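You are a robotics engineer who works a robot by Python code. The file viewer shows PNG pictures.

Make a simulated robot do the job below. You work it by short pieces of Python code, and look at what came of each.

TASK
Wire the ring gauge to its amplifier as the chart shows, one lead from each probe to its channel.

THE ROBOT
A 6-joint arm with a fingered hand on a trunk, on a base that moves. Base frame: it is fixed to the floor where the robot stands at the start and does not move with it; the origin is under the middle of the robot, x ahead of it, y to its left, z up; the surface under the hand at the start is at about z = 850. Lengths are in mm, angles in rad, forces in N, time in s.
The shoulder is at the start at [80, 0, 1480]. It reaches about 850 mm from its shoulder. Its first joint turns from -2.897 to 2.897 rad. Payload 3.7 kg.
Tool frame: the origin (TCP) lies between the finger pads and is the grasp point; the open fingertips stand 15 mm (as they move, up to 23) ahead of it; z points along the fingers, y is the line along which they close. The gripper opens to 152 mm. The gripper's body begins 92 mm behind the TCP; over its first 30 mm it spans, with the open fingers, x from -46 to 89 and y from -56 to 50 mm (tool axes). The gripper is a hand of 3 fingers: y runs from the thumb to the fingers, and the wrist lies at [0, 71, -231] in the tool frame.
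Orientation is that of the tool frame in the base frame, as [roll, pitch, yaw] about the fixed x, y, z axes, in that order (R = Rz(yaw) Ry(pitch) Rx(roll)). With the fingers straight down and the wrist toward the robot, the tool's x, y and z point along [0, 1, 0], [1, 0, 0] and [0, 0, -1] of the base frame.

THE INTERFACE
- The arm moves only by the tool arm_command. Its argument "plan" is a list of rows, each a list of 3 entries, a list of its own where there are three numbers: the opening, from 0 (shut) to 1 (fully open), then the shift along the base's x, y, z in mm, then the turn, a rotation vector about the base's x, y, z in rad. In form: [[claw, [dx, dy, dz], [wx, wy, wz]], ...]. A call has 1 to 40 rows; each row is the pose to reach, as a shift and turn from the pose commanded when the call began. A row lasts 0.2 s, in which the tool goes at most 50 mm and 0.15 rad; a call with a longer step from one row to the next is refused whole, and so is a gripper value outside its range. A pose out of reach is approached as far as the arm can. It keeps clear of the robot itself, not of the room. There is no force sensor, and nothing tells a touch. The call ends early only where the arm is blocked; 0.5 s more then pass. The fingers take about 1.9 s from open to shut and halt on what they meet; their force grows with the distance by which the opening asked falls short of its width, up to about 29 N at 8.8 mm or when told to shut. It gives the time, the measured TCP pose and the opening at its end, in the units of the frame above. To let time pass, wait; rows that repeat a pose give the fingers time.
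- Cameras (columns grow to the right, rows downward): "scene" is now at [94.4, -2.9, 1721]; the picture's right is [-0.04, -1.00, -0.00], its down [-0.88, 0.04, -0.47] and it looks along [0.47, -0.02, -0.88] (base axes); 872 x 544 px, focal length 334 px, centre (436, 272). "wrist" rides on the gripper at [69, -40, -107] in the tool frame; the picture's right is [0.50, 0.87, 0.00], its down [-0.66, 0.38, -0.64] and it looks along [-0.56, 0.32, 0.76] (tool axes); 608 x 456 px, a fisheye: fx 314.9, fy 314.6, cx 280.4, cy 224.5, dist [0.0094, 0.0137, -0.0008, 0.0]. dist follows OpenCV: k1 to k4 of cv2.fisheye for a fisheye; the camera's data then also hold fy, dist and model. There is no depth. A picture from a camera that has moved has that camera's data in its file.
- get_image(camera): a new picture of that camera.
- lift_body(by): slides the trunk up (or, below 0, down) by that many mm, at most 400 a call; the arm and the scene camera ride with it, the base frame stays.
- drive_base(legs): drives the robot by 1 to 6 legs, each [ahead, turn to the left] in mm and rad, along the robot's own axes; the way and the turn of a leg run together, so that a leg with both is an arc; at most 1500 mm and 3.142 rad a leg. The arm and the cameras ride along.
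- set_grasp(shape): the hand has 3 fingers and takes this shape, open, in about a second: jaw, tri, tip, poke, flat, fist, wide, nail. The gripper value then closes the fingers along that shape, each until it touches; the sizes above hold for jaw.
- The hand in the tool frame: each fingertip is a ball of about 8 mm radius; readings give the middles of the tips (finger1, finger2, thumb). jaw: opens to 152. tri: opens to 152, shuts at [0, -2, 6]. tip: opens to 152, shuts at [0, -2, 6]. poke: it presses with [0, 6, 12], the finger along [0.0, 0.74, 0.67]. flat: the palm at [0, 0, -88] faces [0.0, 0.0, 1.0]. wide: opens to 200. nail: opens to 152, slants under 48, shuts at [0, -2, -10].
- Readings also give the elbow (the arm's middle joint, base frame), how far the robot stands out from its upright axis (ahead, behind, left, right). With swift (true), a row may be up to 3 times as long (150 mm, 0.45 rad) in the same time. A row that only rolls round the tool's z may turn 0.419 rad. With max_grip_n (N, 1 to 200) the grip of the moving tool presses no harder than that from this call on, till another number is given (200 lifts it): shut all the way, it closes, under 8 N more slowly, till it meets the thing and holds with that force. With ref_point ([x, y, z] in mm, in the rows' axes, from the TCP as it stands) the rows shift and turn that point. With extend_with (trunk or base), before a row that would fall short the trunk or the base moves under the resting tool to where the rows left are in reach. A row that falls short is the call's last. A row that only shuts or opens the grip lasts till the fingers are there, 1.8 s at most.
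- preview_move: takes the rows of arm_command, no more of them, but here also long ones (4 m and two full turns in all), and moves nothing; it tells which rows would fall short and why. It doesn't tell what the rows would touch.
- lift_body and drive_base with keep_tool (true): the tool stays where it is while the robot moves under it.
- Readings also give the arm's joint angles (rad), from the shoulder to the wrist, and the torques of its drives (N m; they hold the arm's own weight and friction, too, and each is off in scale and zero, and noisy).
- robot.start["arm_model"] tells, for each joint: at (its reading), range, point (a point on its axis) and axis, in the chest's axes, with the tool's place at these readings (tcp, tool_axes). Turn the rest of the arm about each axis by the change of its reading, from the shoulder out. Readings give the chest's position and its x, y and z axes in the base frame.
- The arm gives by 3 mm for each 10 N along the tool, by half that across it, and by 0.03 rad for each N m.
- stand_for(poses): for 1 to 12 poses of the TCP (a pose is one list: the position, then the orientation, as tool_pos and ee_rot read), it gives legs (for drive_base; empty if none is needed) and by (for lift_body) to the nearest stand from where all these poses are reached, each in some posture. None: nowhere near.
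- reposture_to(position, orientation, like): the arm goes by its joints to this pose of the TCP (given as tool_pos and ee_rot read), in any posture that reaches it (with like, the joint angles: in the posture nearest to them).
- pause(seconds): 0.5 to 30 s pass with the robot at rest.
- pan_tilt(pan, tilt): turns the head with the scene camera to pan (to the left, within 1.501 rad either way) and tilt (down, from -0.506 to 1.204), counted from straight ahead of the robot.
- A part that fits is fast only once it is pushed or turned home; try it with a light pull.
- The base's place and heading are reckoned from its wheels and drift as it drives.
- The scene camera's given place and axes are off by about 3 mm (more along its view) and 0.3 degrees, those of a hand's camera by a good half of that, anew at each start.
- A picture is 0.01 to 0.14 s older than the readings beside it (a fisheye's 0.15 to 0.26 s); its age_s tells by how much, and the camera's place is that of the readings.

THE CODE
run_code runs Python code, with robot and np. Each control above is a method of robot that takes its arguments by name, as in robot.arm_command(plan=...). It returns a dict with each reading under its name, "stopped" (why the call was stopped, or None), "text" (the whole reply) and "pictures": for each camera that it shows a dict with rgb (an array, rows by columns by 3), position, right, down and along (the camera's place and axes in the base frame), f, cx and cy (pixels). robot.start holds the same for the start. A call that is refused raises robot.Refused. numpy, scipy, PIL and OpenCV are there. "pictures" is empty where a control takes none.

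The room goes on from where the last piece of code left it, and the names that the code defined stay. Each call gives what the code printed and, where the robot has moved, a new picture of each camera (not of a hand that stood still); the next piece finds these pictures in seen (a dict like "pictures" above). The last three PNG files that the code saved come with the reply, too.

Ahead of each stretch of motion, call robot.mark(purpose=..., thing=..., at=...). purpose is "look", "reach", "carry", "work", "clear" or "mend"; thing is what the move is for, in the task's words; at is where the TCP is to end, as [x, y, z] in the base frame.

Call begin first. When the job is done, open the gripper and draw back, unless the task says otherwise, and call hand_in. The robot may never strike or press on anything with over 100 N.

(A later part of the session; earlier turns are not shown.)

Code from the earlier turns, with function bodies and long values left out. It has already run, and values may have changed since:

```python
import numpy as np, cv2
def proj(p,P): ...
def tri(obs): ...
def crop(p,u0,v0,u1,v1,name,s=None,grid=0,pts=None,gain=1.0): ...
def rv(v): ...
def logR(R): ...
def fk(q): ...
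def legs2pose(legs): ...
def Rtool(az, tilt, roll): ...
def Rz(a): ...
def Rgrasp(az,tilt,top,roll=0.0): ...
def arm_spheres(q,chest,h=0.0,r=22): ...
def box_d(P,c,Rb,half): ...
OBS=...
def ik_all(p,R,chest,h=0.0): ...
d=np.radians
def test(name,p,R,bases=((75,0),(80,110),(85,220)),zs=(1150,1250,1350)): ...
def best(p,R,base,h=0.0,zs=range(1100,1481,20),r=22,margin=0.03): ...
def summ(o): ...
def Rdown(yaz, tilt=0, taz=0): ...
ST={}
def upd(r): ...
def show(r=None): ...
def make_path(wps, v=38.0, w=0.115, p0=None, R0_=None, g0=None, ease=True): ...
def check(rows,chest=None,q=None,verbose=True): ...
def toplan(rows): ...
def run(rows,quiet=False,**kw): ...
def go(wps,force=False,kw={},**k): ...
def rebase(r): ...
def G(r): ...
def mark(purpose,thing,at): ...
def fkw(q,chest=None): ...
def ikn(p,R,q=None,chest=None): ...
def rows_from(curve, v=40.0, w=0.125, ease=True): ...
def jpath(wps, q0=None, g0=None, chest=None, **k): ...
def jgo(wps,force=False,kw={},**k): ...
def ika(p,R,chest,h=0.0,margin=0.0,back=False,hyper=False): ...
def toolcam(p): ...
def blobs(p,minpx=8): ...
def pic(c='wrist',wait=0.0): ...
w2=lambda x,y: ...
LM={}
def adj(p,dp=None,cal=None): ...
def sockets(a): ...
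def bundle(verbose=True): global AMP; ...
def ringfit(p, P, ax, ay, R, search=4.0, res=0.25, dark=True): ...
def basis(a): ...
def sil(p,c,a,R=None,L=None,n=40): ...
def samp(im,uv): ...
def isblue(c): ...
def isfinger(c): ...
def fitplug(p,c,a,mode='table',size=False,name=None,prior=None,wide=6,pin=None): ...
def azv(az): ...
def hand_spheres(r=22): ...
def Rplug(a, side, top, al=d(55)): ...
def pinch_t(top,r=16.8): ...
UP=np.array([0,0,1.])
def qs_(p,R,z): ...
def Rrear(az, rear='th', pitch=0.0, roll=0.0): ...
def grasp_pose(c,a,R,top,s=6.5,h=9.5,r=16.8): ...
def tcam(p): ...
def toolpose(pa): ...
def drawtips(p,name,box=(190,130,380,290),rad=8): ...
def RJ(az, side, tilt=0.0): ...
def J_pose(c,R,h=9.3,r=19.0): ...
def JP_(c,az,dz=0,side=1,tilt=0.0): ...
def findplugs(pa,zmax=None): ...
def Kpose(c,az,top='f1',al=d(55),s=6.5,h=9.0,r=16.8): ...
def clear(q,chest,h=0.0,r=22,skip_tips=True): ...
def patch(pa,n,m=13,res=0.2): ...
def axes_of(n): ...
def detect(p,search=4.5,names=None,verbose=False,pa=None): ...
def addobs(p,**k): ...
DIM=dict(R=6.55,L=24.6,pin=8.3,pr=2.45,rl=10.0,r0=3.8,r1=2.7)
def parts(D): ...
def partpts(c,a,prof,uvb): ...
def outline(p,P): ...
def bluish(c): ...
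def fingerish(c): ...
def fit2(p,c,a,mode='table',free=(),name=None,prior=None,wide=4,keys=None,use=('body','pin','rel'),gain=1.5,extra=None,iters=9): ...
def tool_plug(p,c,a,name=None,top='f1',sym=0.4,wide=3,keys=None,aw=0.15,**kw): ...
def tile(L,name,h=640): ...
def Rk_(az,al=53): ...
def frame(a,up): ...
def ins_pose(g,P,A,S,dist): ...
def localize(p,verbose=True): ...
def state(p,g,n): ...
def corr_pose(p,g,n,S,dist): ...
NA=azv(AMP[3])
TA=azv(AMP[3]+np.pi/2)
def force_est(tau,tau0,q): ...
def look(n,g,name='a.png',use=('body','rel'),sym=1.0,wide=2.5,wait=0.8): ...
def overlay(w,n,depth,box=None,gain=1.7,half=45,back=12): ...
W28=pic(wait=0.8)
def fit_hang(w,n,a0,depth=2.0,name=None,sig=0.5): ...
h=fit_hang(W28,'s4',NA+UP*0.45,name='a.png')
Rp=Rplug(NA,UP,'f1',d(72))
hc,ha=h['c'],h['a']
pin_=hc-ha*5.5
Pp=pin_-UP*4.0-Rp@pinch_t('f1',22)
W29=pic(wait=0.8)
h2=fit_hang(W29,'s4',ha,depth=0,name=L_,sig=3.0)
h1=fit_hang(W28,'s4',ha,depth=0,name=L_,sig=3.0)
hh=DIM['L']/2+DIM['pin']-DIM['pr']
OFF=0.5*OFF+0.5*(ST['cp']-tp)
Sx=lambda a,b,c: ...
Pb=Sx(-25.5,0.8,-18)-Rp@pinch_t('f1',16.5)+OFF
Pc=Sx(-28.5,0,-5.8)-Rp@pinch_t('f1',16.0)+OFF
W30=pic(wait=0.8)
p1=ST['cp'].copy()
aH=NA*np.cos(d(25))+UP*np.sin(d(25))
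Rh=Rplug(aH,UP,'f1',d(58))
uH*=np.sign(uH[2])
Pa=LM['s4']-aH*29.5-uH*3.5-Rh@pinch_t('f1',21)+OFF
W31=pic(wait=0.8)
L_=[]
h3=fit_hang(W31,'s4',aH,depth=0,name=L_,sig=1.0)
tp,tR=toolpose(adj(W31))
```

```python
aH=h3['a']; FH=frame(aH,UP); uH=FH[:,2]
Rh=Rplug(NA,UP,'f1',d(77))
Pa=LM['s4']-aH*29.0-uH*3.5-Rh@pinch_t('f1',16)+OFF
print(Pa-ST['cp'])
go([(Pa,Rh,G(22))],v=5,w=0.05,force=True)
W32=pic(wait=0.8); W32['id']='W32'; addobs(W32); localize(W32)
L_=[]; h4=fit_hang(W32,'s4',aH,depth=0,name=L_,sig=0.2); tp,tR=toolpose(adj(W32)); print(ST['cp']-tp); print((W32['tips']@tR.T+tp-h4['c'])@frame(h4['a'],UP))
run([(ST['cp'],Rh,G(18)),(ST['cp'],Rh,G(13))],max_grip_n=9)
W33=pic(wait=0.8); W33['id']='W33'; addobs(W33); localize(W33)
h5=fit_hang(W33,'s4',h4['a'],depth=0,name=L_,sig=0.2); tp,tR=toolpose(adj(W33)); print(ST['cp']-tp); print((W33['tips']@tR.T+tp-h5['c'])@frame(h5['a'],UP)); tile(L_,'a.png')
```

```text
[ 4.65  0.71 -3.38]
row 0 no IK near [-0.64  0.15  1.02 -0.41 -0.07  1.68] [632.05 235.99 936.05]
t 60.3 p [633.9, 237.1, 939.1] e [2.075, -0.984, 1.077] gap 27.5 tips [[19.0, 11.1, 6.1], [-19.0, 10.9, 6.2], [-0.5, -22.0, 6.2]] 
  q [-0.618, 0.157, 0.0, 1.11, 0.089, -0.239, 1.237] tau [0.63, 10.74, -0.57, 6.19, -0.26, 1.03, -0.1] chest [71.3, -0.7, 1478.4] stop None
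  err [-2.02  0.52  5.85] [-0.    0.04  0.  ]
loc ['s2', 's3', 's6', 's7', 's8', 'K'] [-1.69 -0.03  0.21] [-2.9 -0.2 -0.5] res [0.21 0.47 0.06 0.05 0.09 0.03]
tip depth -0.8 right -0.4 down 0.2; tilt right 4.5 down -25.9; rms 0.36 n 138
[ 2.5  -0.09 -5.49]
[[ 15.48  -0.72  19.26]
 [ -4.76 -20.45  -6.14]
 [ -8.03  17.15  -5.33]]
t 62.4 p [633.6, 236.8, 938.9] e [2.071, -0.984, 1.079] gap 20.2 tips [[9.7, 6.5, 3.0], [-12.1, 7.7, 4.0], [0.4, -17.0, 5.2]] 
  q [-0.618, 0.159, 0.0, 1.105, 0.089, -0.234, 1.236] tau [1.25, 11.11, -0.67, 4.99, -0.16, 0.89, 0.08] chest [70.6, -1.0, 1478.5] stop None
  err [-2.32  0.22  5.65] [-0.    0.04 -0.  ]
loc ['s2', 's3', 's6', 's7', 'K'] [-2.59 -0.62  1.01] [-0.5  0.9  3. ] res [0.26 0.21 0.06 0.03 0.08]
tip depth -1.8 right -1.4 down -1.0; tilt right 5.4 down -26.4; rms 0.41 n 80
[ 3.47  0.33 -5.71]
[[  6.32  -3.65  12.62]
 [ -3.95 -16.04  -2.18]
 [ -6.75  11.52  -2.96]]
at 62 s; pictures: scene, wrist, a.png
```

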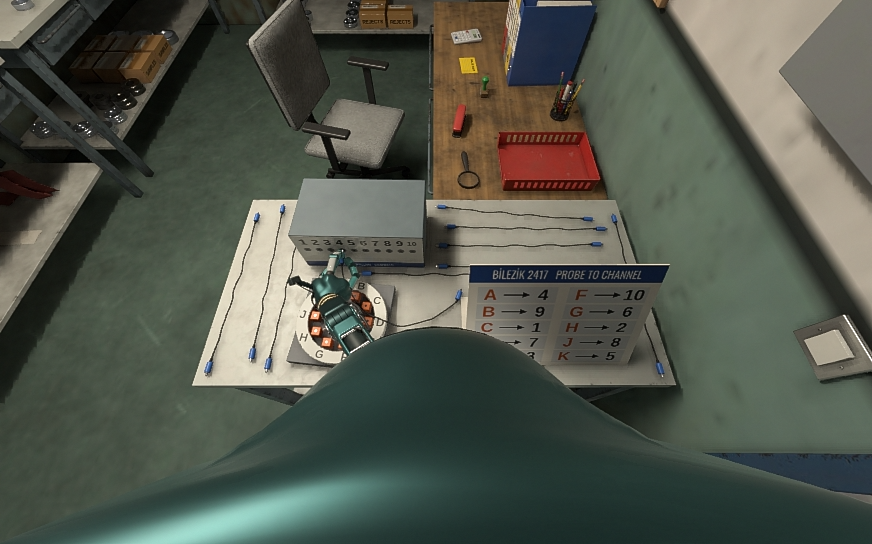

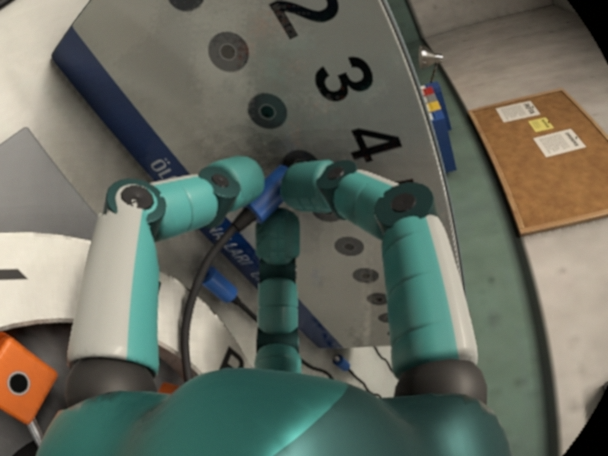

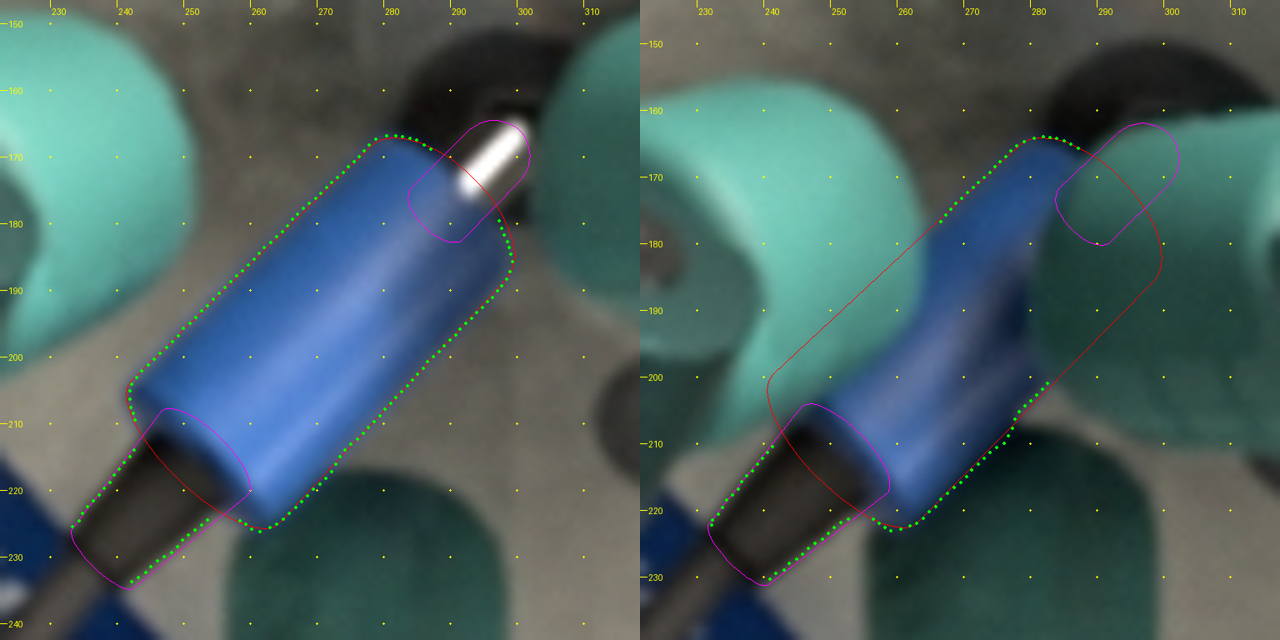

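```python
def sync(p):
    tp,tR=toolpose(adj(p)); ST['cp'],ST['cR']=tp.copy(),tR.copy(); return tp,tR
tp,tR=sync(W33)
pm_t=W33['tips'][1:].mean(0); pm=tp+tR@pm_t; FS=np.stack([NA,TA,UP],1); print((pm-LM['s4'])@FS, np.degrees(np.arcsin(tR[2,2])))
v0=(pm-LM['s4']); rad=np.hypot(v0@NA,v0@UP); th0=np.arctan2(-v0@UP,-v0@NA); th1=np.arctan2(2.0,rad); print(rad,np.degrees([th0,th1]))
Rend=Rplug(NA,UP,'f1',d(63)); w_=logR(Rend@tR.T); rows=[]
for s_ in (0.12,0.34,0.58,0.82,1.0):
    th=th0+(th1-th0)*s_; Rr=rv(w_*s_)@tR
    rows.append((LM['s4']-NA*(rad-0.5*s_)*np.cos(th)-UP*rad*np.sin(th)+TA*(v0@TA)*(1-s_)-Rr@pm_t,Rr,G(13)))
mark('work','first lead into channel 4',rows[-1][0]+NA*9)
run(rows); tau0=ST['r']['joint torques']
W34=pic(wait=0.8); W34['id']='W34'; addobs(W34); localize(W34)
L_=[]; h5=fit_hang(W34,'s4',NA+UP*0.03,depth=0,name=L_,sig=0.2); tp,tR=toolpose(adj(W34)); print(ST['cp']-tp); print((W34['tips']@tR.T+tp-LM['s4'])@FS); L_.append(overlay(W34,'s4',0)); tile(L_,'a.png')
```

```text
[-25.47   1.58 -13.5 ] -15.46945843722877
28.83033207015448 [27.92  3.97]
t 63.8 p [633.0, 236.2, 949.5] e [2.369, -0.885, 0.844] gap 18.4 tips [[4.8, 2.7, 0.9], [-12.1, 7.7, 4.0], [0.4, -17.0, 5.2]] 
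  q [-0.571, 0.154, 0.0, 1.319, 0.241, -0.607, 1.199] tau [0.74, 12.74, -0.63, 6.93, -0.56, 1.54, -0.16] chest [70.8, -0.6, 1478.4] stop None
  err [ 1.72  1.51 -1.29] [ 0. -0.  0.]
loc ['s2', 's3', 's6', 's7', 'K'] [-1.13 -0.64 -0.46] [-0.6  1.8  2.2] res [0.21 0.21 0.23 0.07 0.06]
tip depth 0.3 right -0.2 down -0.3; tilt right 3.0 down -6.5; rms 0.60 n 44
[-0.77 -0.59  1.03]
[[-24.96  -0.41  10.13]
 [-27.7  -13.16  -2.12]
 [-27.42  14.49  -3.93]]
at 64 s; pictures: scene, wrist, a.png
```

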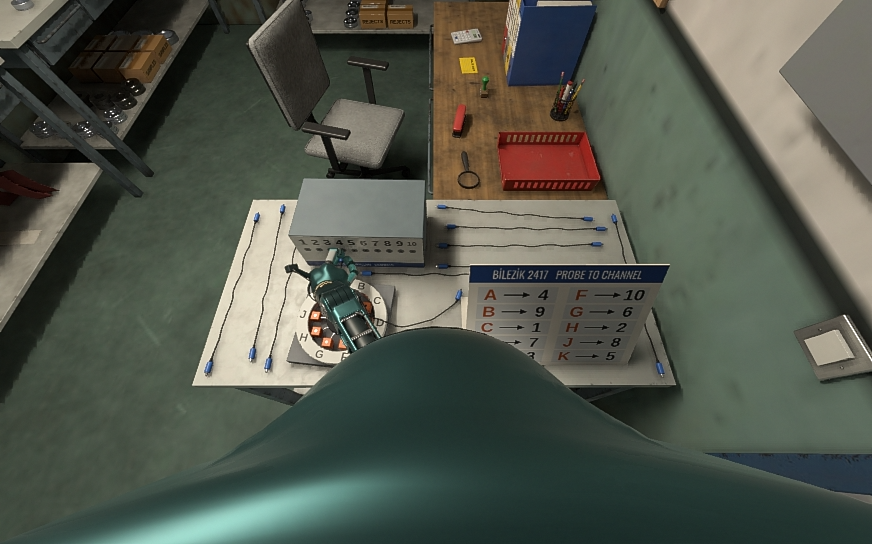

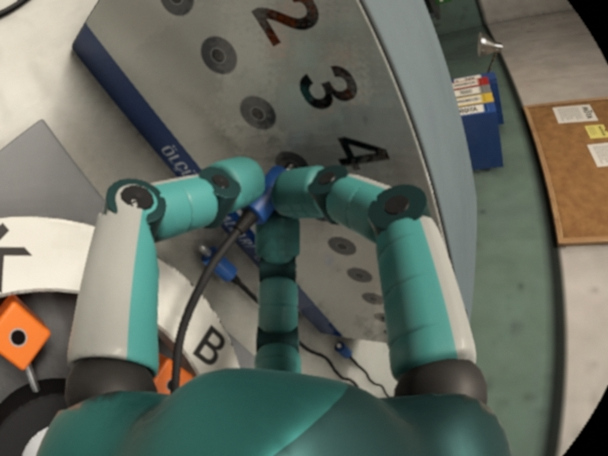

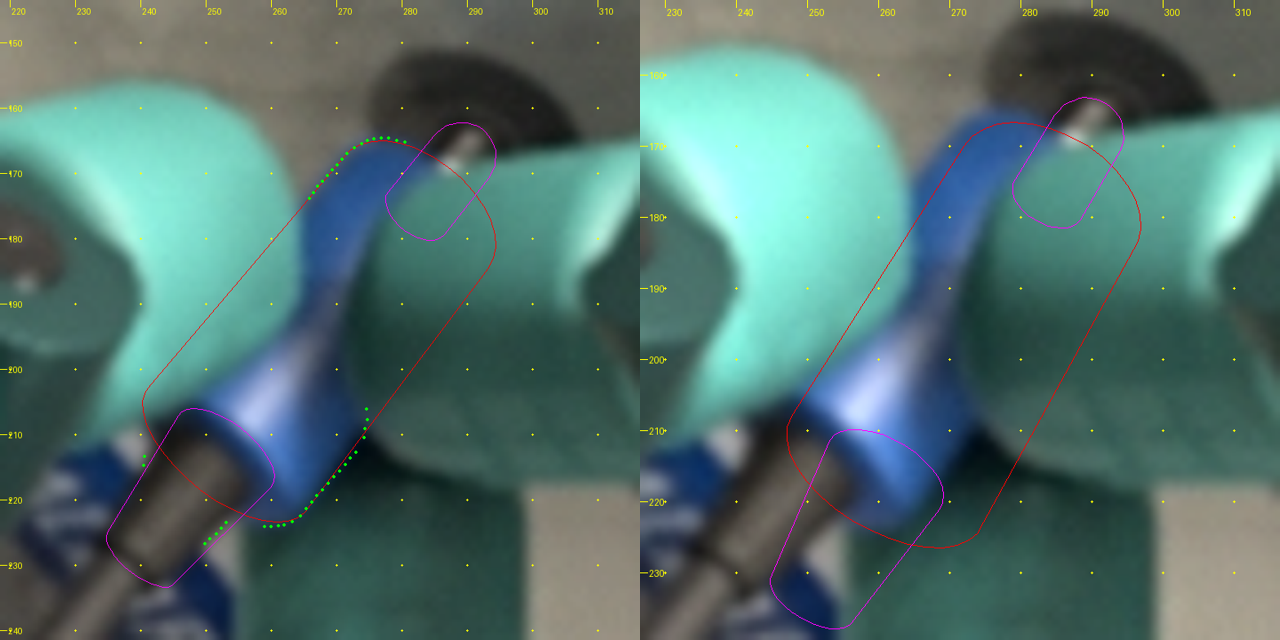

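```python
p1=ST['cp']+UP*3.4-TA*1.0; R=ST['cR']
run([(ST['cp']+UP*1.7-TA*0.5,R,G(13)),(p1,R,G(13))],quiet=True,max_grip_n=14); tau0=ST['r']['joint torques']
def look2(n,name='a.png',depth=0,a0=None):
    w=pic(wait=0.8); w['id']='P%d'%w['id']; addobs(w); localize(w); A=-axes_of(n)[2]; ax,ay,_=axes_of(n)
    L_=[]; hh=fit_hang(w,n,A if a0 is None else a0,depth=depth,name=L_,sig=0.2); tp,tR=toolpose(adj(w))
    print('cmd-tool',ST['cp']-tp,'fingers(in,right,down)',((w['tips']@tR.T+tp-LM[n])@np.stack([A,ax,ay],1)).ravel())
    dep=(hh['c']+hh['a']*(DIM['L']/2+DIM['pin'])-LM[n])@A
    L_.append(overlay(w,n,dep)); tile(L_,name); return w,hh
W35,h6=look2('s4','b.png')
run([(p1+NA*1.5,R,G(13)),(p1+NA*3.3,R,G(13)),(p1+NA*5.2,R,G(13)),(p1+NA*7,R,G(13))]); print(force_est(ST['r']['joint torques'],tau0,ST['q']))
W36,h7=look2('s4',depth=3)
```

```text
loc ['s2', 's3', 's6', 's7', 'B'] [-0.85  0.38  0.53] [0.2 1.2 1. ] res [0.21 0.18 0.24 0.08 0.09]
tip depth 1.2 right -0.1 down -0.2; tilt right -1.0 down -1.8; rms 0.66 n 39
cmd-tool [-1.   -0.01  0.63] fingers(in,right,down) [-26.61   1.98 -12.2  -27.21  13.69  -2.74 -27.53 -11.55  -0.57]
t 66.0 p [634.7, 233.5, 953.1] e [2.369, -0.883, 0.843] gap 16.7 tips [[2.7, 1.5, 0.0], [-10.7, 7.3, 3.7], [-0.5, -14.1, 4.6]] 
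  q [-0.557, 0.159, 0.0, 1.325, 0.257, -0.625, 1.178] tau [3.71, 15.07, -0.6, 7.4, -1.04, 1.93, -0.27] chest [69.2, -0.2, 1479.9] stop None
  err [-3.51  0.25 -1.09] [0. 0. 0.]
[ 8.62  0.55 -2.42]
loc ['s2', 's3', 's6', 's7', 's8'] [-0.91 -0.77 -0.01] [-2.6  0.6  0.6] res [0.2  0.27 0.2  0.   0.29]
tip depth 3.3 right -0.5 down -0.2; tilt right -3.1 down -4.3; rms 0.58 n 35
cmd-tool [ 3.38 -0.3   0.39] fingers(in,right,down) [-24.     1.96 -12.44 -24.62  13.68  -2.99 -24.76  -9.95  -0.94]
at 66 s; pictures: scene, wrist, b.png, a.png
```

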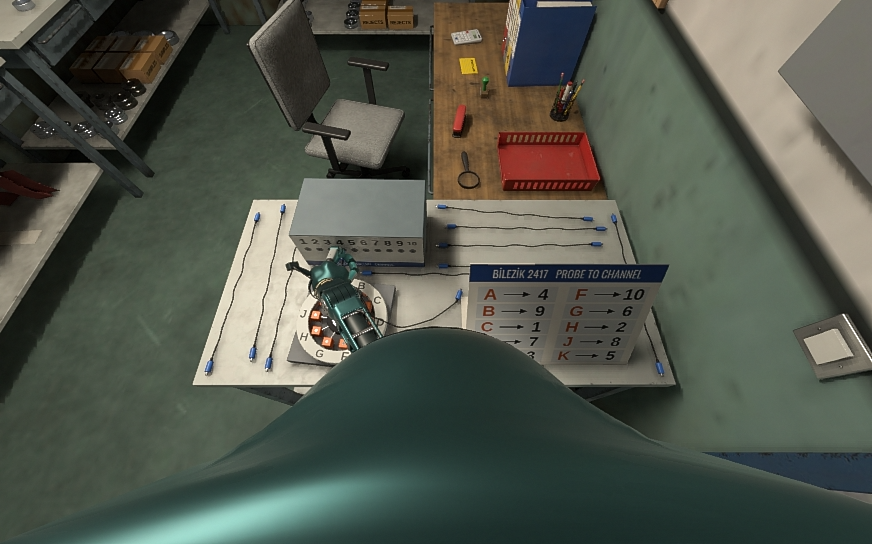

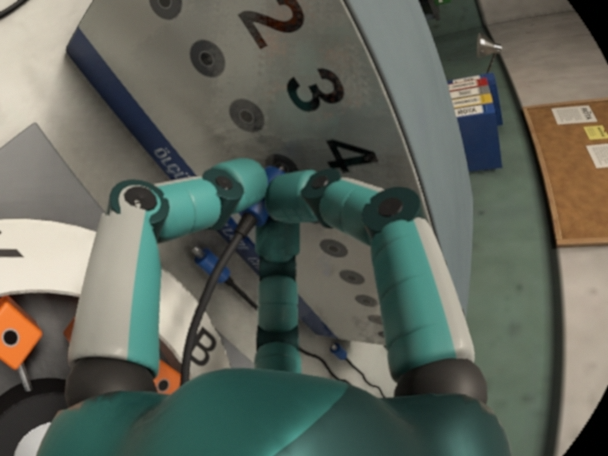

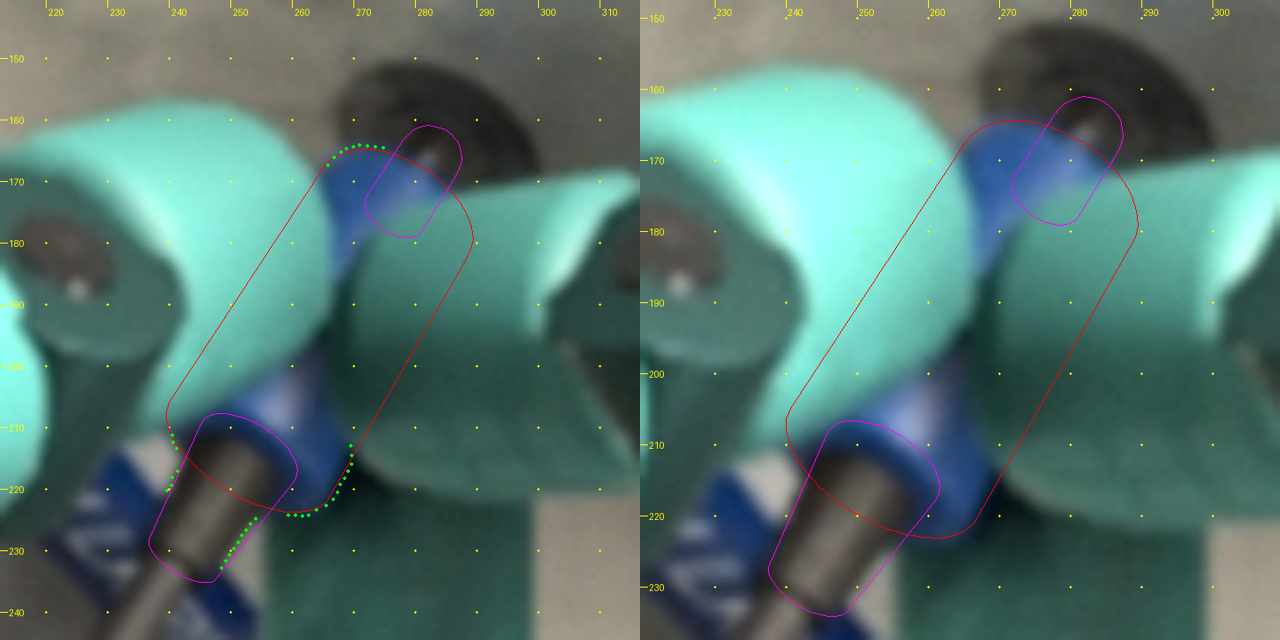

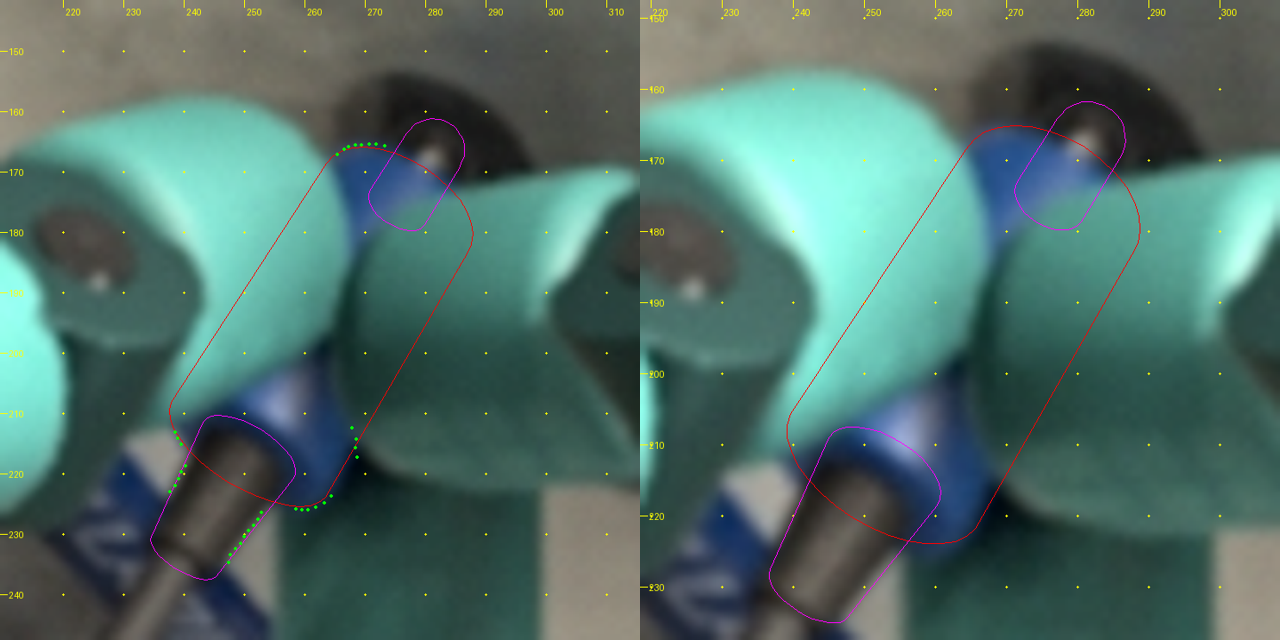

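```python
p1=ST['cp'].copy()
run([(p1+NA*1.6,R,G(13)),(p1+NA*3.3,R,G(13)),(p1+NA*5,R,G(13))]); print(force_est(ST['r']['joint torques'],tau0,ST['q']))
W37,h8=look2('s4',depth=5)
```

```text
t 67.1 p [637.9, 233.9, 953.7] e [2.371, -0.883, 0.844] gap 16.5 tips [[1.4, 0.9, -0.1], [-10.8, 6.5, 3.4], [0.3, -13.9, 3.8]] 
  q [-0.552, 0.168, 0.0, 1.312, 0.269, -0.623, 1.166] tau [4.84, 16.39, -0.59, 6.67, -1.23, 2.14, -0.34] chest [66.7, 0.4, 1477.6] stop None
  err [-5.3   0.96 -0.49] [0.   0.   0.01]
[16.71  2.   -7.19]
loc ['s2', 's3', 's6', 's7', 's8'] [-0.46 -0.26 -0.55] [0.  0.9 0.4] res [0.12 0.25 0.22 0.13 0.15]
tip depth 2.3 right -0.3 down -0.1; tilt right 0.3 down -0.6; rms 0.69 n 35
cmd-tool [ 6.63 -0.47  0.33] fingers(in,right,down) [-22.98   2.13 -11.27 -23.36  13.06  -2.74 -23.39 -10.16  -2.09]
at 67 s; pictures: scene, wrist, a.png
```

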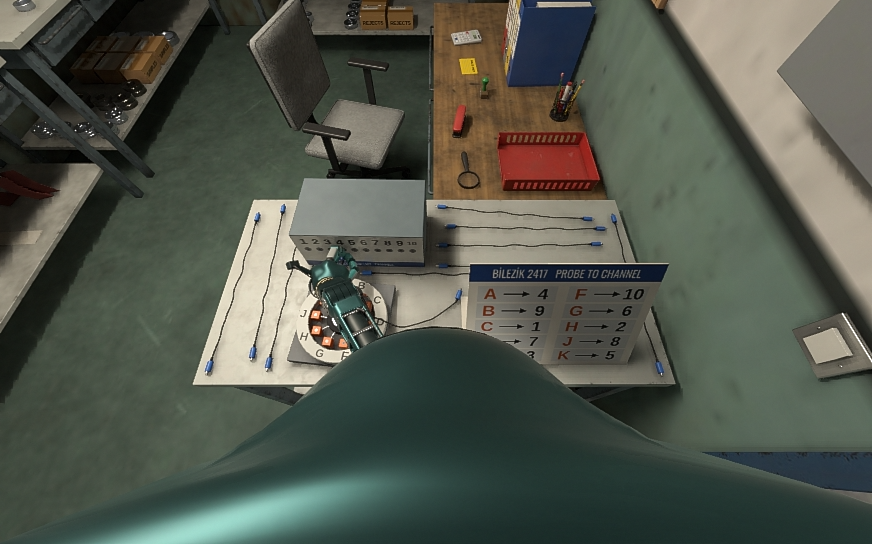

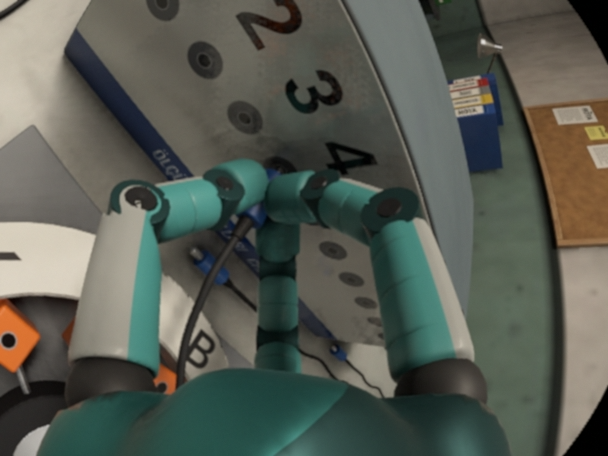

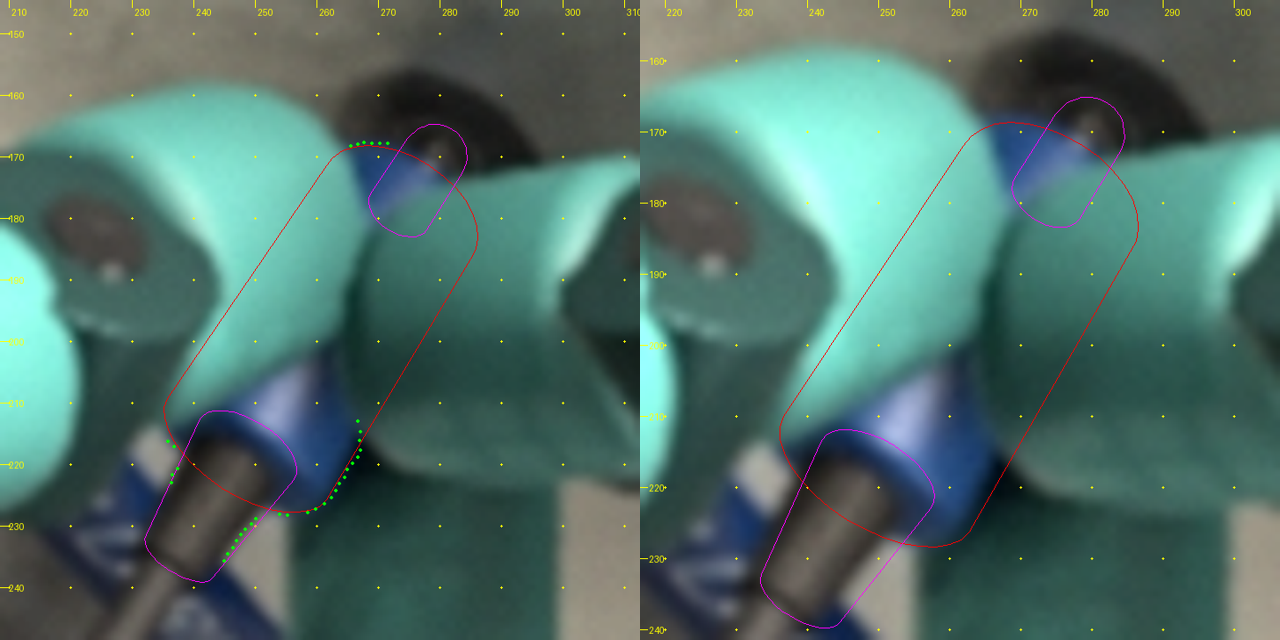

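```python
p1=ST['cp'].copy()
run([(p1+NA*1.5,R,G(12.5)),(p1+NA*3,R,G(12.5)),(p1+NA*4.5,R,G(12.5)),(p1+NA*6,R,G(12.5))],max_grip_n=18); print(force_est(ST['r']['joint torques'],tau0,ST['q']))
W38,h9=look2('s4',depth=4)
```

```text
t 68.2 p [645.6, 233.1, 956.5] e [2.366, -0.883, 0.848] gap 17.3 tips [[0.0, 0.0, -0.6], [-10.1, 6.1, 4.5], [-0.7, -12.1, 3.4]] 
  q [-0.545, 0.185, 0.0, 1.293, 0.274, -0.623, 1.155] tau [3.66, 15.07, -0.65, 5.35, -0.86, 1.72, -0.23] chest [66.5, -1.0, 1479.9] stop None
  err [-3.58  0.53  2.31] [ 0.   -0.    0.01]
[ 16.94   4.31 -10.36]
loc ['s2', 's3', 's6', 's7', 's8'] [-0.95 -0.46 -0.58] [0.2 1.1 0.3] res [0.17 0.31 0.15 0.11 0.04]
tip depth 1.5 right 0.1 down 0.1; tilt right 2.9 down 1.8; rms 0.41 n 19
cmd-tool [ 6.58 -0.47 -1.72] fingers(in,right,down) [-18.14   2.05 -12.07 -16.14  12.36  -4.65 -17.64  -8.1   -4.35]
at 68 s; pictures: scene, wrist, a.png
```

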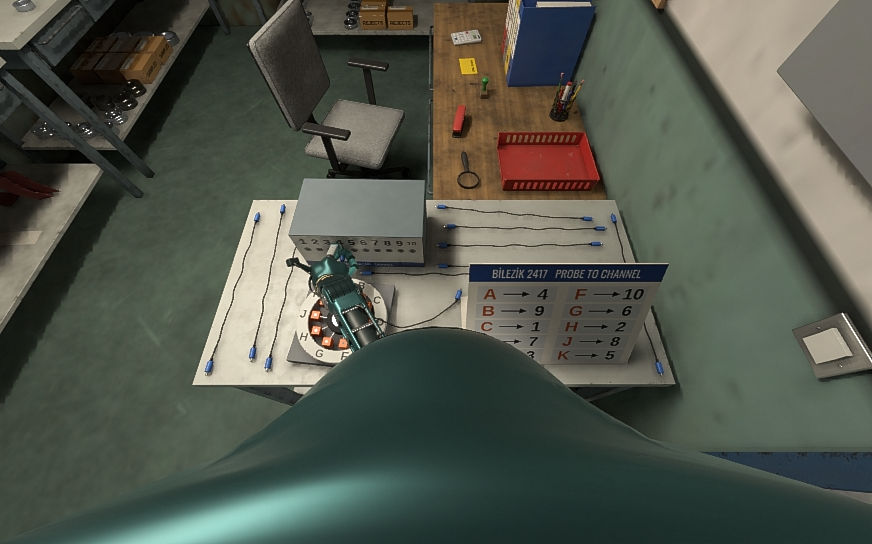

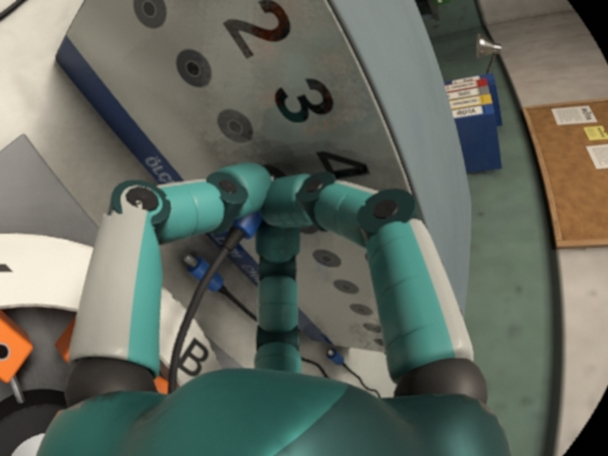

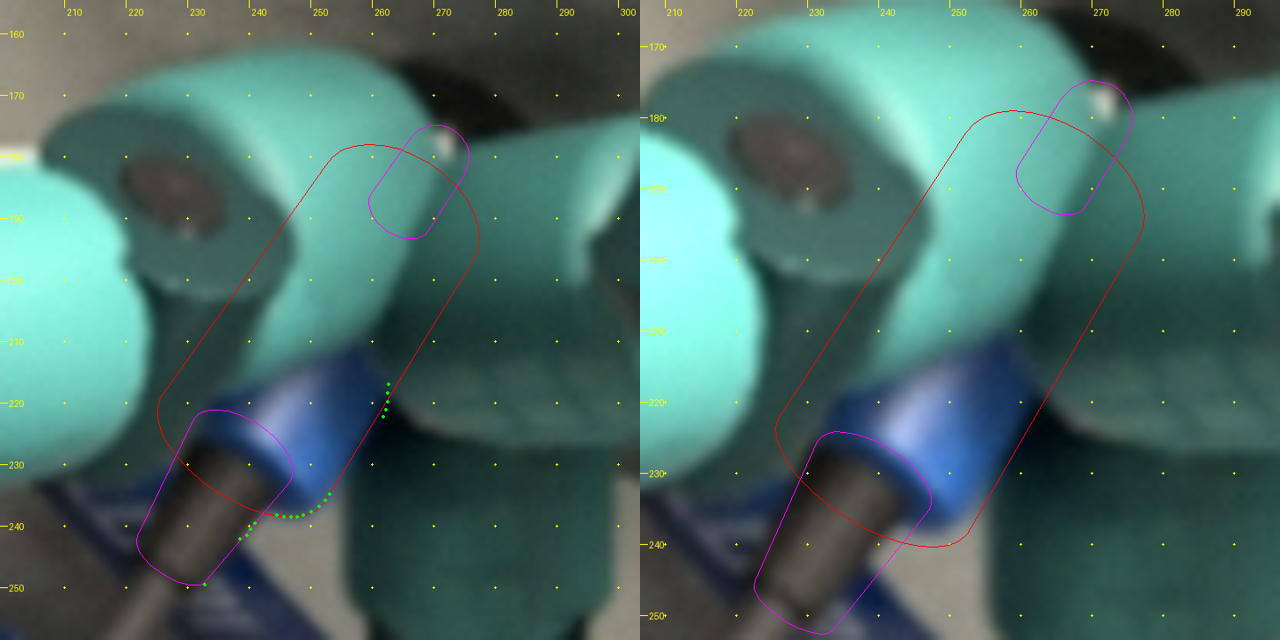

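```python
p1=ST['cp'].copy()
run([(p1-NA*3,R,G(12.5)),(p1-NA*6,R,G(12.5)),(p1-NA*8,R,G(12.5))],max_grip_n=14); print(force_est(ST['r']['joint torques'],tau0,ST['q']))
W39,h10=look2('s4','b.png',depth=1)
p1=ST['cp'].copy()
run([(p1-NA*1.5,R,G(12.5)),(p1-NA*3,R,G(12.5)),(p1-NA*4.5,R,G(12.5))]); print(force_est(ST['r']['joint torques'],tau0,ST['q']))
W40,h11=look2('s4',depth=0)
```

```text
t 69.1 p [644.7, 233.4, 956.6] e [2.364, -0.892, 0.847] gap 16.7 tips [[1.6, -0.6, -0.8], [-10.1, 6.1, 4.5], [-0.7, -12.1, 3.4]] 
  q [-0.55, 0.175, 0.0, 1.309, 0.265, -0.616, 1.164] tau [1.67, 10.46, -0.64, 5.33, -0.46, 0.7, 0.15] chest [69.8, 1.0, 1478.1] stop None
  err [3.5  0.33 2.41] [ 0.01 -0.01  0.  ]
[ 0.2   0.53 -3.62]
loc ['s2', 's3', 's6', 's7', 's8'] [-0.88 -0.28 -0.43] [0.1 1.  0.4] res [0.21 0.28 0.18 0.07 0.05]
tip depth 3.0 right -0.1 down -0.1; tilt right -0.8 down -4.0; rms 0.39 n 25
cmd-tool [-1.81 -0.09 -2.2 ] fingers(in,right,down) [-17.44   0.59 -13.62 -15.71  12.2   -5.12 -17.17  -8.26  -4.86]
t 70.0 p [641.9, 233.8, 956.7] e [2.355, -0.894, 0.851] gap 14.3 tips [[1.7, 0.9, -0.4], [-9.3, 5.3, 4.6], [0.2, -11.5, 3.6]] 
  q [-0.557, 0.166, 0.0, 1.318, 0.251, -0.611, 1.178] tau [-0.06, 8.41, -0.46, 3.67, 0.16, 0.11, 0.35] chest [70.6, -0.4, 1478.6] stop None
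  err [5.19 0.45 2.51] [ 0.01 -0.01  0.  ]
[-1.3   3.23 -6.93]
loc ['s2', 's3', 's6', 's7', 's8'] [-0.35 -0.26  0.24] [-0.4  0.1  0.1] res [0.17 0.26 0.14 0.06 0.02]
tip depth 2.9 right -0.1 down -0.2; tilt right -0.8 down -5.7; rms 0.50 n 24
cmd-tool [-4.83 -0.13 -2.43] fingers(in,right,down) [-18.2    1.61 -14.41 -16.95  10.87  -5.58 -17.95  -8.42  -5.96]
at 70 s; pictures: scene, wrist, b.png, a.png
```

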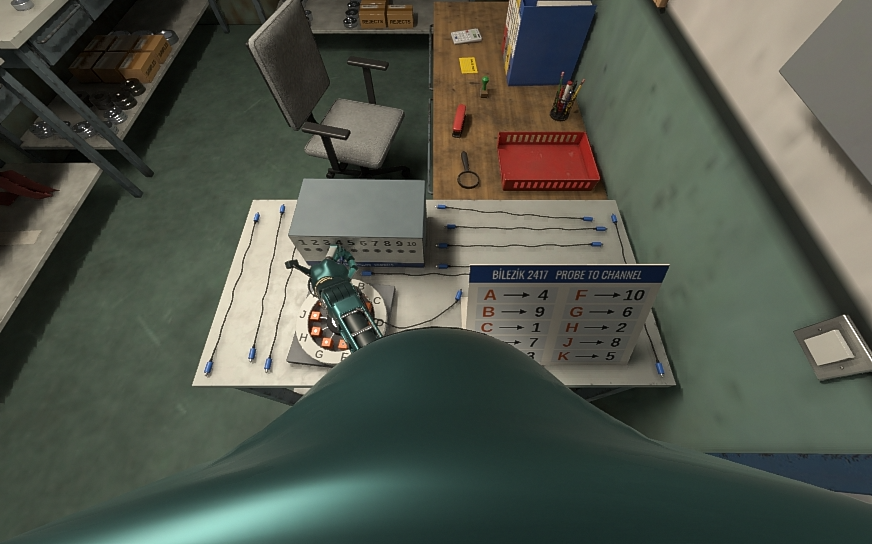

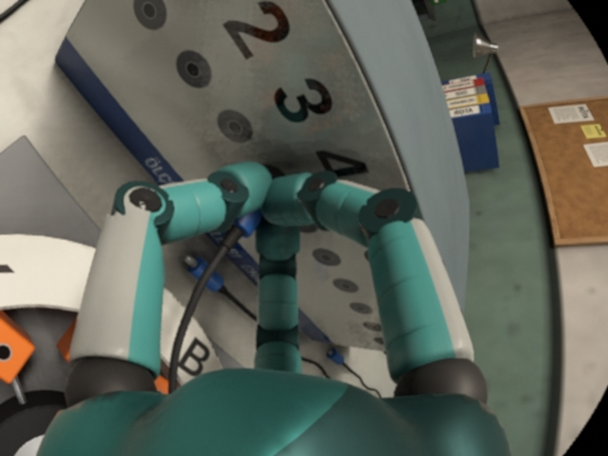

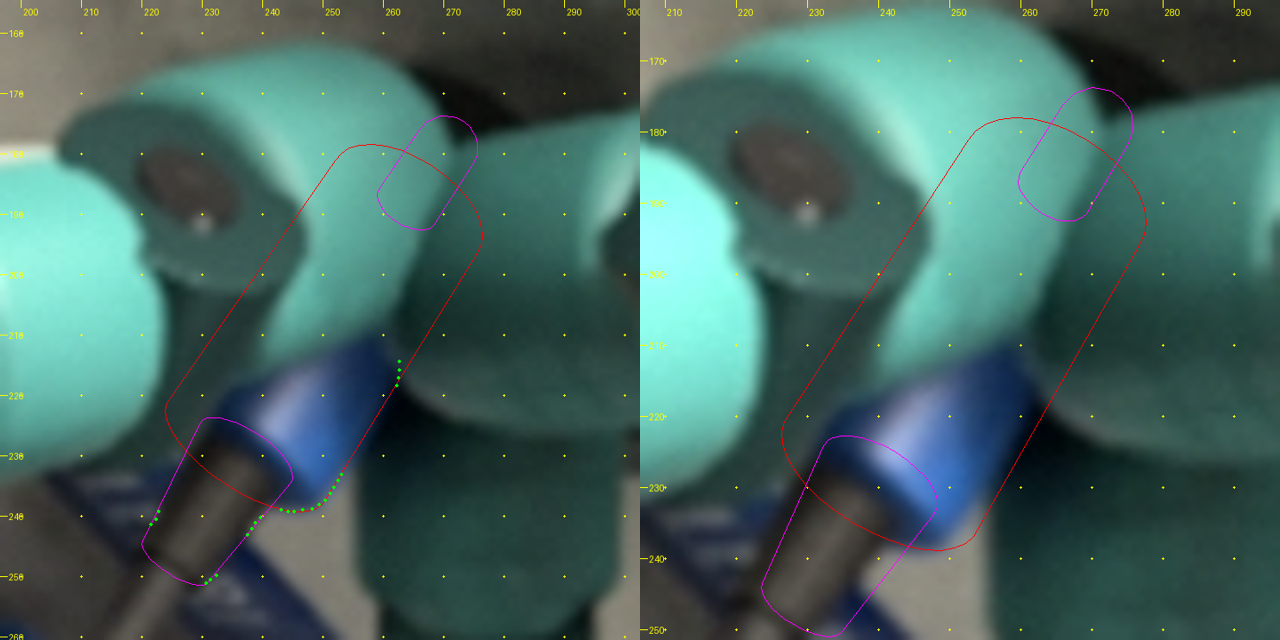

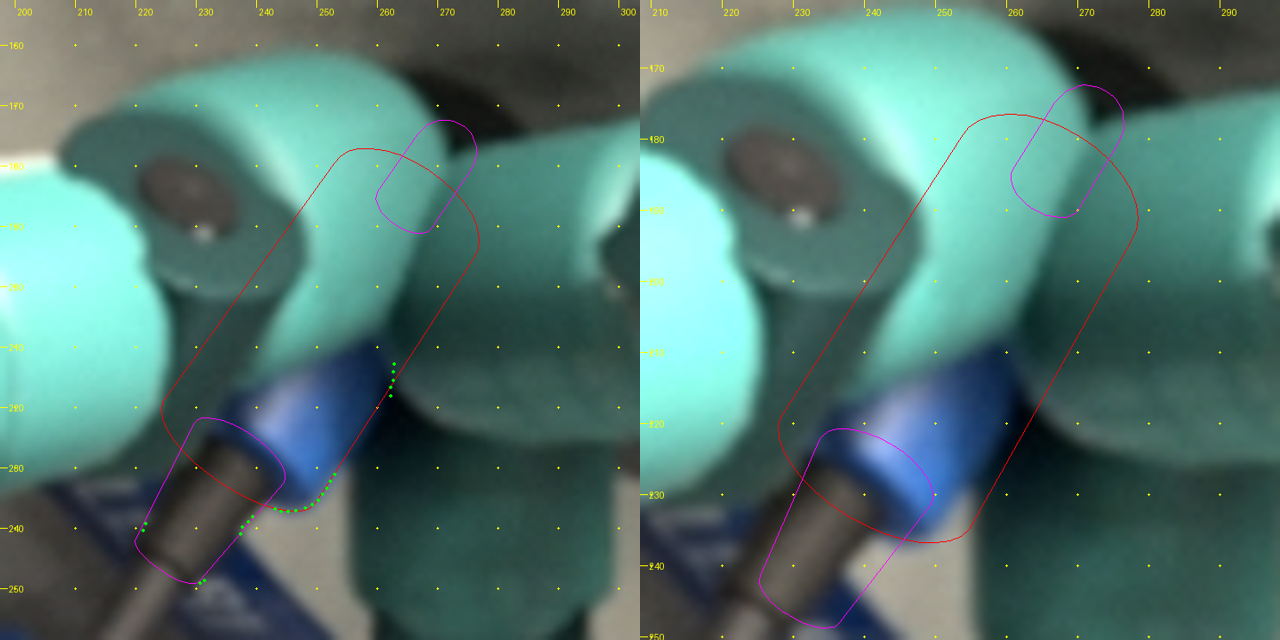

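```python
p1=ST['cp'].copy()
mark('clear','first lead',p1-NA*25+UP*25)
run([(p1+NA*4,R,G(12.5)),(p1+NA*4,R,G(18)),(p1+NA*2+UP*1,R,G(23))],quiet=True)
go([(p1-NA*18+UP*12,None,G(24))],force=True,v=12)
W41,h12=look2('s4',depth=1,a0=NA+UP*0.2)
```

```text
rows 3 q end [-0.59  0.11  1.44  0.19 -0.68  1.26] min q5 -0.68 min q3 1.35 {'amp': (4, 17, 0), 'chart': (205, 10, 0), 'gauge': (67, 23, 0), 'wall': (557, 0, 0), 'table': (90, 24, 0), 'ring': (46, 29, 0)}
t 72.5 p [621.1, 233.8, 965.1] e [2.366, -0.884, 0.843] gap 31.8 tips [[21.7, 13.2, 6.7], [-19.8, 11.5, 6.2], [-0.6, -24.1, 6.1]] 
  q [-0.588, 0.112, 0.0, 1.429, 0.197, -0.667, 1.251] tau [0.44, 11.48, -0.83, 6.02, -0.22, 1.13, -0.06] chest [71.1, 0.1, 1479.5] stop None
  err [ 2.36 -0.67 -1.09] [ 0. -0.  0.]
loc ['s2', 's3', 's5', 's6', 's7', 's8', 's9', 's10', 'B', 'K'] [-0.41 -0.62  0.59] [0.6 1.2 0.9] res [0.16 0.28 0.2  0.12 0.03 0.04 0.22 0.15 0.04 0.2 ]
tip depth 2.9 right -0.0 down -0.3; tilt right 0.2 down -2.3; rms 0.26 n 87
cmd-tool [-2.05  0.67  1.33] fingers(in,right,down) [-21.94   3.22 -40.35 -39.01  22.47  -7.73 -39.72 -17.96  -6.82]
at 72 s; pictures: scene, wrist, a.png
```

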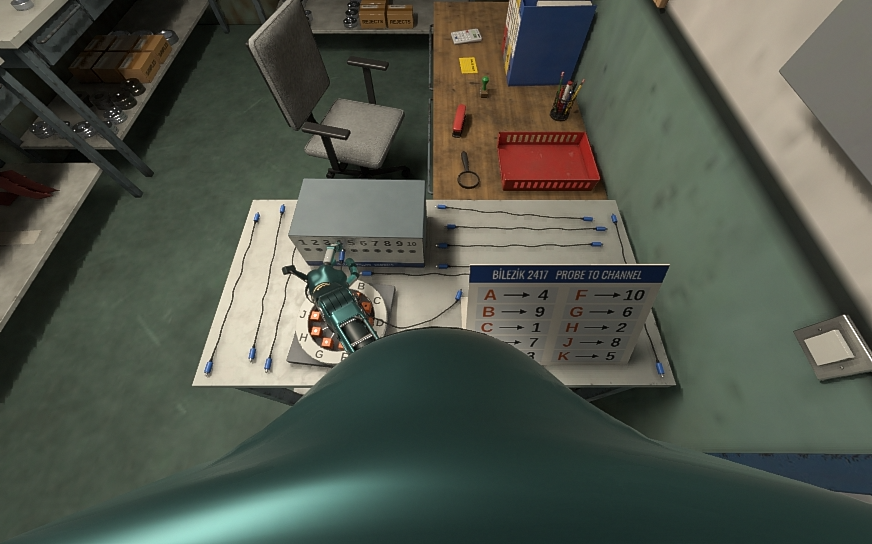

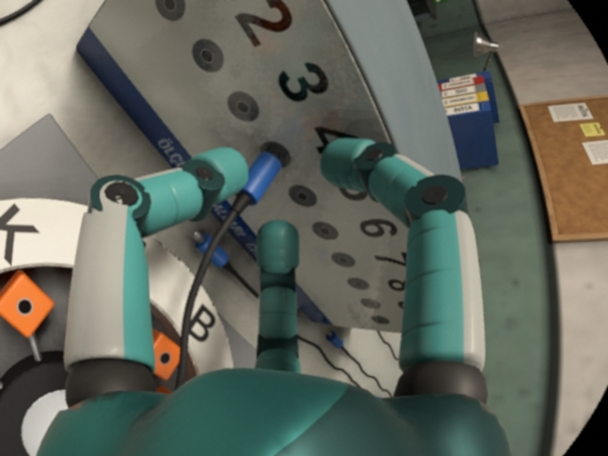

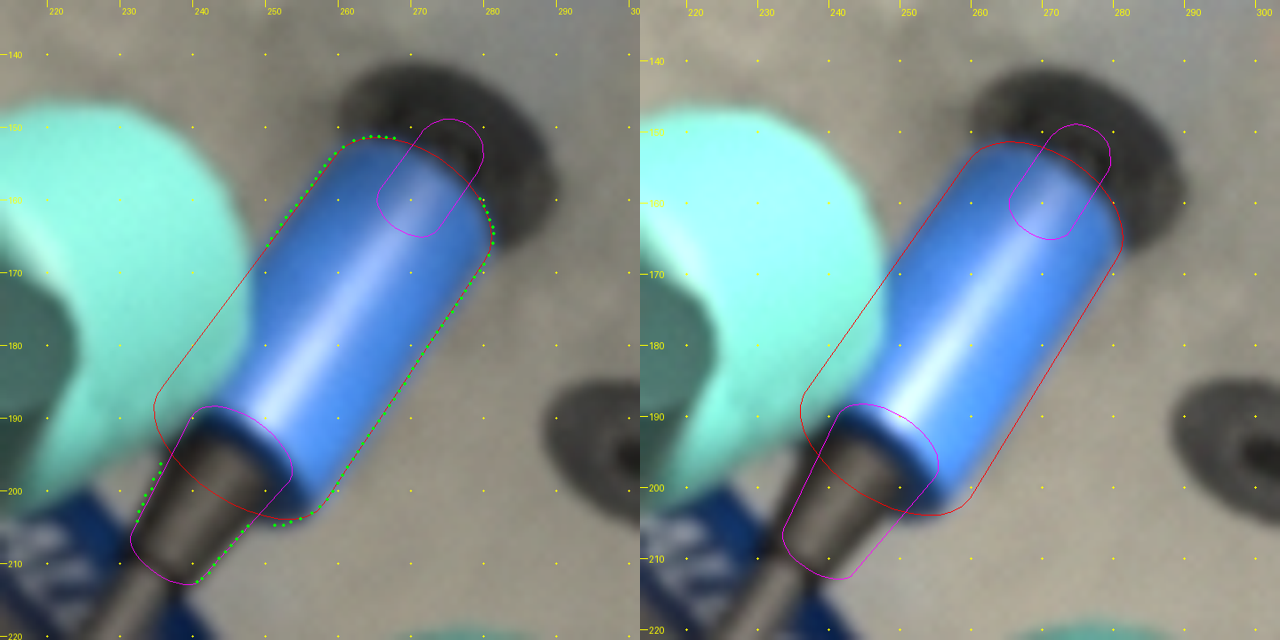

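```python
for al in (80,85):
    for ro in (-40,-20,0,20,40):
        Rr=Rplug(NA,UP*np.cos(d(ro))+TA*np.sin(d(ro)),'f1',d(al)); P=LM['s4']-NA*33-Rr@np.array([0,0,6.])
        print(al,ro,[(q,{k:v for k,v in clear(q,ST['chest'],ST['h'],20).items() if v[0]<30}) for q in ika(P,Rr,ST['chest'],ST['h'])])
print(ST['q'])
```

```text
80 -40 [(array([-0.57,  0.21,  0.69, -0.26,  0.7 ,  2.  ]), {'amp': (23, 17), 'gauge': (18, 29), 'ring': (-6, 29)})]
80 -20 [(array([-0.6 ,  0.13,  0.96,  2.73, -0.26, -1.22]), {'amp': (23, 17), 'gauge': (29, 29), 'ring': (5, 29)}), (array([-0.6 ,  0.13,  0.96, -0.41,  0.26,  1.92]), {'amp': (23, 17), 'gauge': (29, 29), 'ring': (5, 29)})]
80 0 [(array([-0.66,  0.13,  1.08, -0.37, -0.11,  1.66]), {'amp': (23, 17), 'ring': (20, 24)}), (array([-0.66,  0.13,  1.08,  2.77,  0.11, -1.48]), {'amp': (23, 17), 'ring': (20, 24)})]
80 20 [(array([-0.73,  0.17,  1.09, -0.58, -0.44,  1.65]), {'amp': (23, 17), 'gauge': (29, 24), 'ring': (5, 24)}), (array([-0.73,  0.17,  1.09,  2.56,  0.44, -1.5 ]), {'amp': (23, 17), 'gauge': (29, 24), 'ring': (5, 24)})]
80 40 [(array([-0.79,  0.25,  1.  , -0.73, -0.71,  1.57]), {'amp': (23, 17), 'gauge': (18, 24), 'ring': (-6, 24)}), (array([-0.79,  0.25,  1.  ,  2.41,  0.71, -1.57]), {'amp': (23, 17), 'gauge': (18, 24), 'ring': (-6, 24)})]
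85 -40 []
85 -20 [(array([-0.63,  0.19,  0.79, -0.09,  0.42,  1.56]), {'amp': (25, 17), 'gauge': (25, 29), 'ring': (1, 29)})]
85 0 [(array([-0.67,  0.16,  0.95, -2.26, -0.1 , -2.78]), {'amp': (25, 17), 'ring': (11, 32)}), (array([-0.67,  0.16,  0.95,  0.88,  0.1 ,  0.37]), {'amp': (25, 17), 'ring': (11, 32)})]
85 20 [(array([-0.72,  0.17,  1.01, -0.86, -0.33,  1.87]), {'amp': (25, 17), 'gauge': (25, 24), 'ring': (1, 24)}), (array([-0.72,  0.17,  1.01,  2.29,  0.33, -1.27]), {'amp': (25, 17), 'gauge': (25, 24), 'ring': (1, 24)})]
85 40 [(array([-0.78,  0.23,  0.97, -0.85, -0.61,  1.64]), {'amp': (25, 17), 'gauge': (15, 24), 'ring': (-9, 24)}), (array([-0.78,  0.23,  0.97,  2.3 ,  0.61, -1.51]), {'amp': (25, 17), 'gauge': (15, 24), 'ring': (-9, 24)})]
[-0.59  0.11  1.43  0.2  -0.67  1.25]
at 72 s; pictures: none, as the robot has not moved
```

```python
sync(W41)
Rr=Rplug(NA,UP*np.cos(d(10))+TA*np.sin(d(10)),'f1',d(81)); P=LM['s4']-NA*32.5-UP*1.2-Rr@np.array([0,0,6.])
mark('work','first lead into channel 4',P)
go([(P-NA*8+UP*2,Rr,G(21)),(P,Rr,G(20))],v=10,w=0.09)
W42,h13=look2('s4',depth=3)
```

```text
rows 6 q end [-0.69  0.15  1.07 -0.59 -0.25  1.75] min q5 -0.61 min q3 1.07 {'amp': (20, 17, 0), 'chart': (212, 10, 0), 'gauge': (34, 24, 5), 'wall': (557, 0, 0), 'table': (54, 24, 5), 'ring': (10, 24, 5)}
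t 74.3 p [620.6, 236.5, 944.0] e [1.811, -0.858, 1.293] gap 22.7 tips [[18.0, 10.5, 6.0], [-17.1, 10.2, 6.7], [-0.1, -19.6, 5.5]] 
  q [-0.691, 0.148, 0.0, 1.079, -0.578, -0.258, 1.749] tau [0.7, 11.4, -0.59, 5.97, -0.39, 0.8, -0.09] chest [71.2, 0.0, 1479.5] stop None
  err [-1.36 -0.04  0.17] [ 0.  0. -0.]
loc ['s2', 's3', 's6', 's7', 's8', 's9', 's10', 'K'] [ 0.33 -0.67 -0.35] [-0.8  0.6  0.5] res [0.21 0.26 0.12 0.05 0.02 0.08 0.21 0.08]
tip depth 3.7 right -1.0 down -1.0; tilt right -4.6 down -8.2; rms 0.31 n 95
cmd-tool [ 0.42  0.13 -0.11] fingers(in,right,down) [-29.57  -3.27 -19.17 -33.86  18.98   7.65 -34.93 -14.82  13.57]
at 74 s; pictures: scene, wrist, a.png
```

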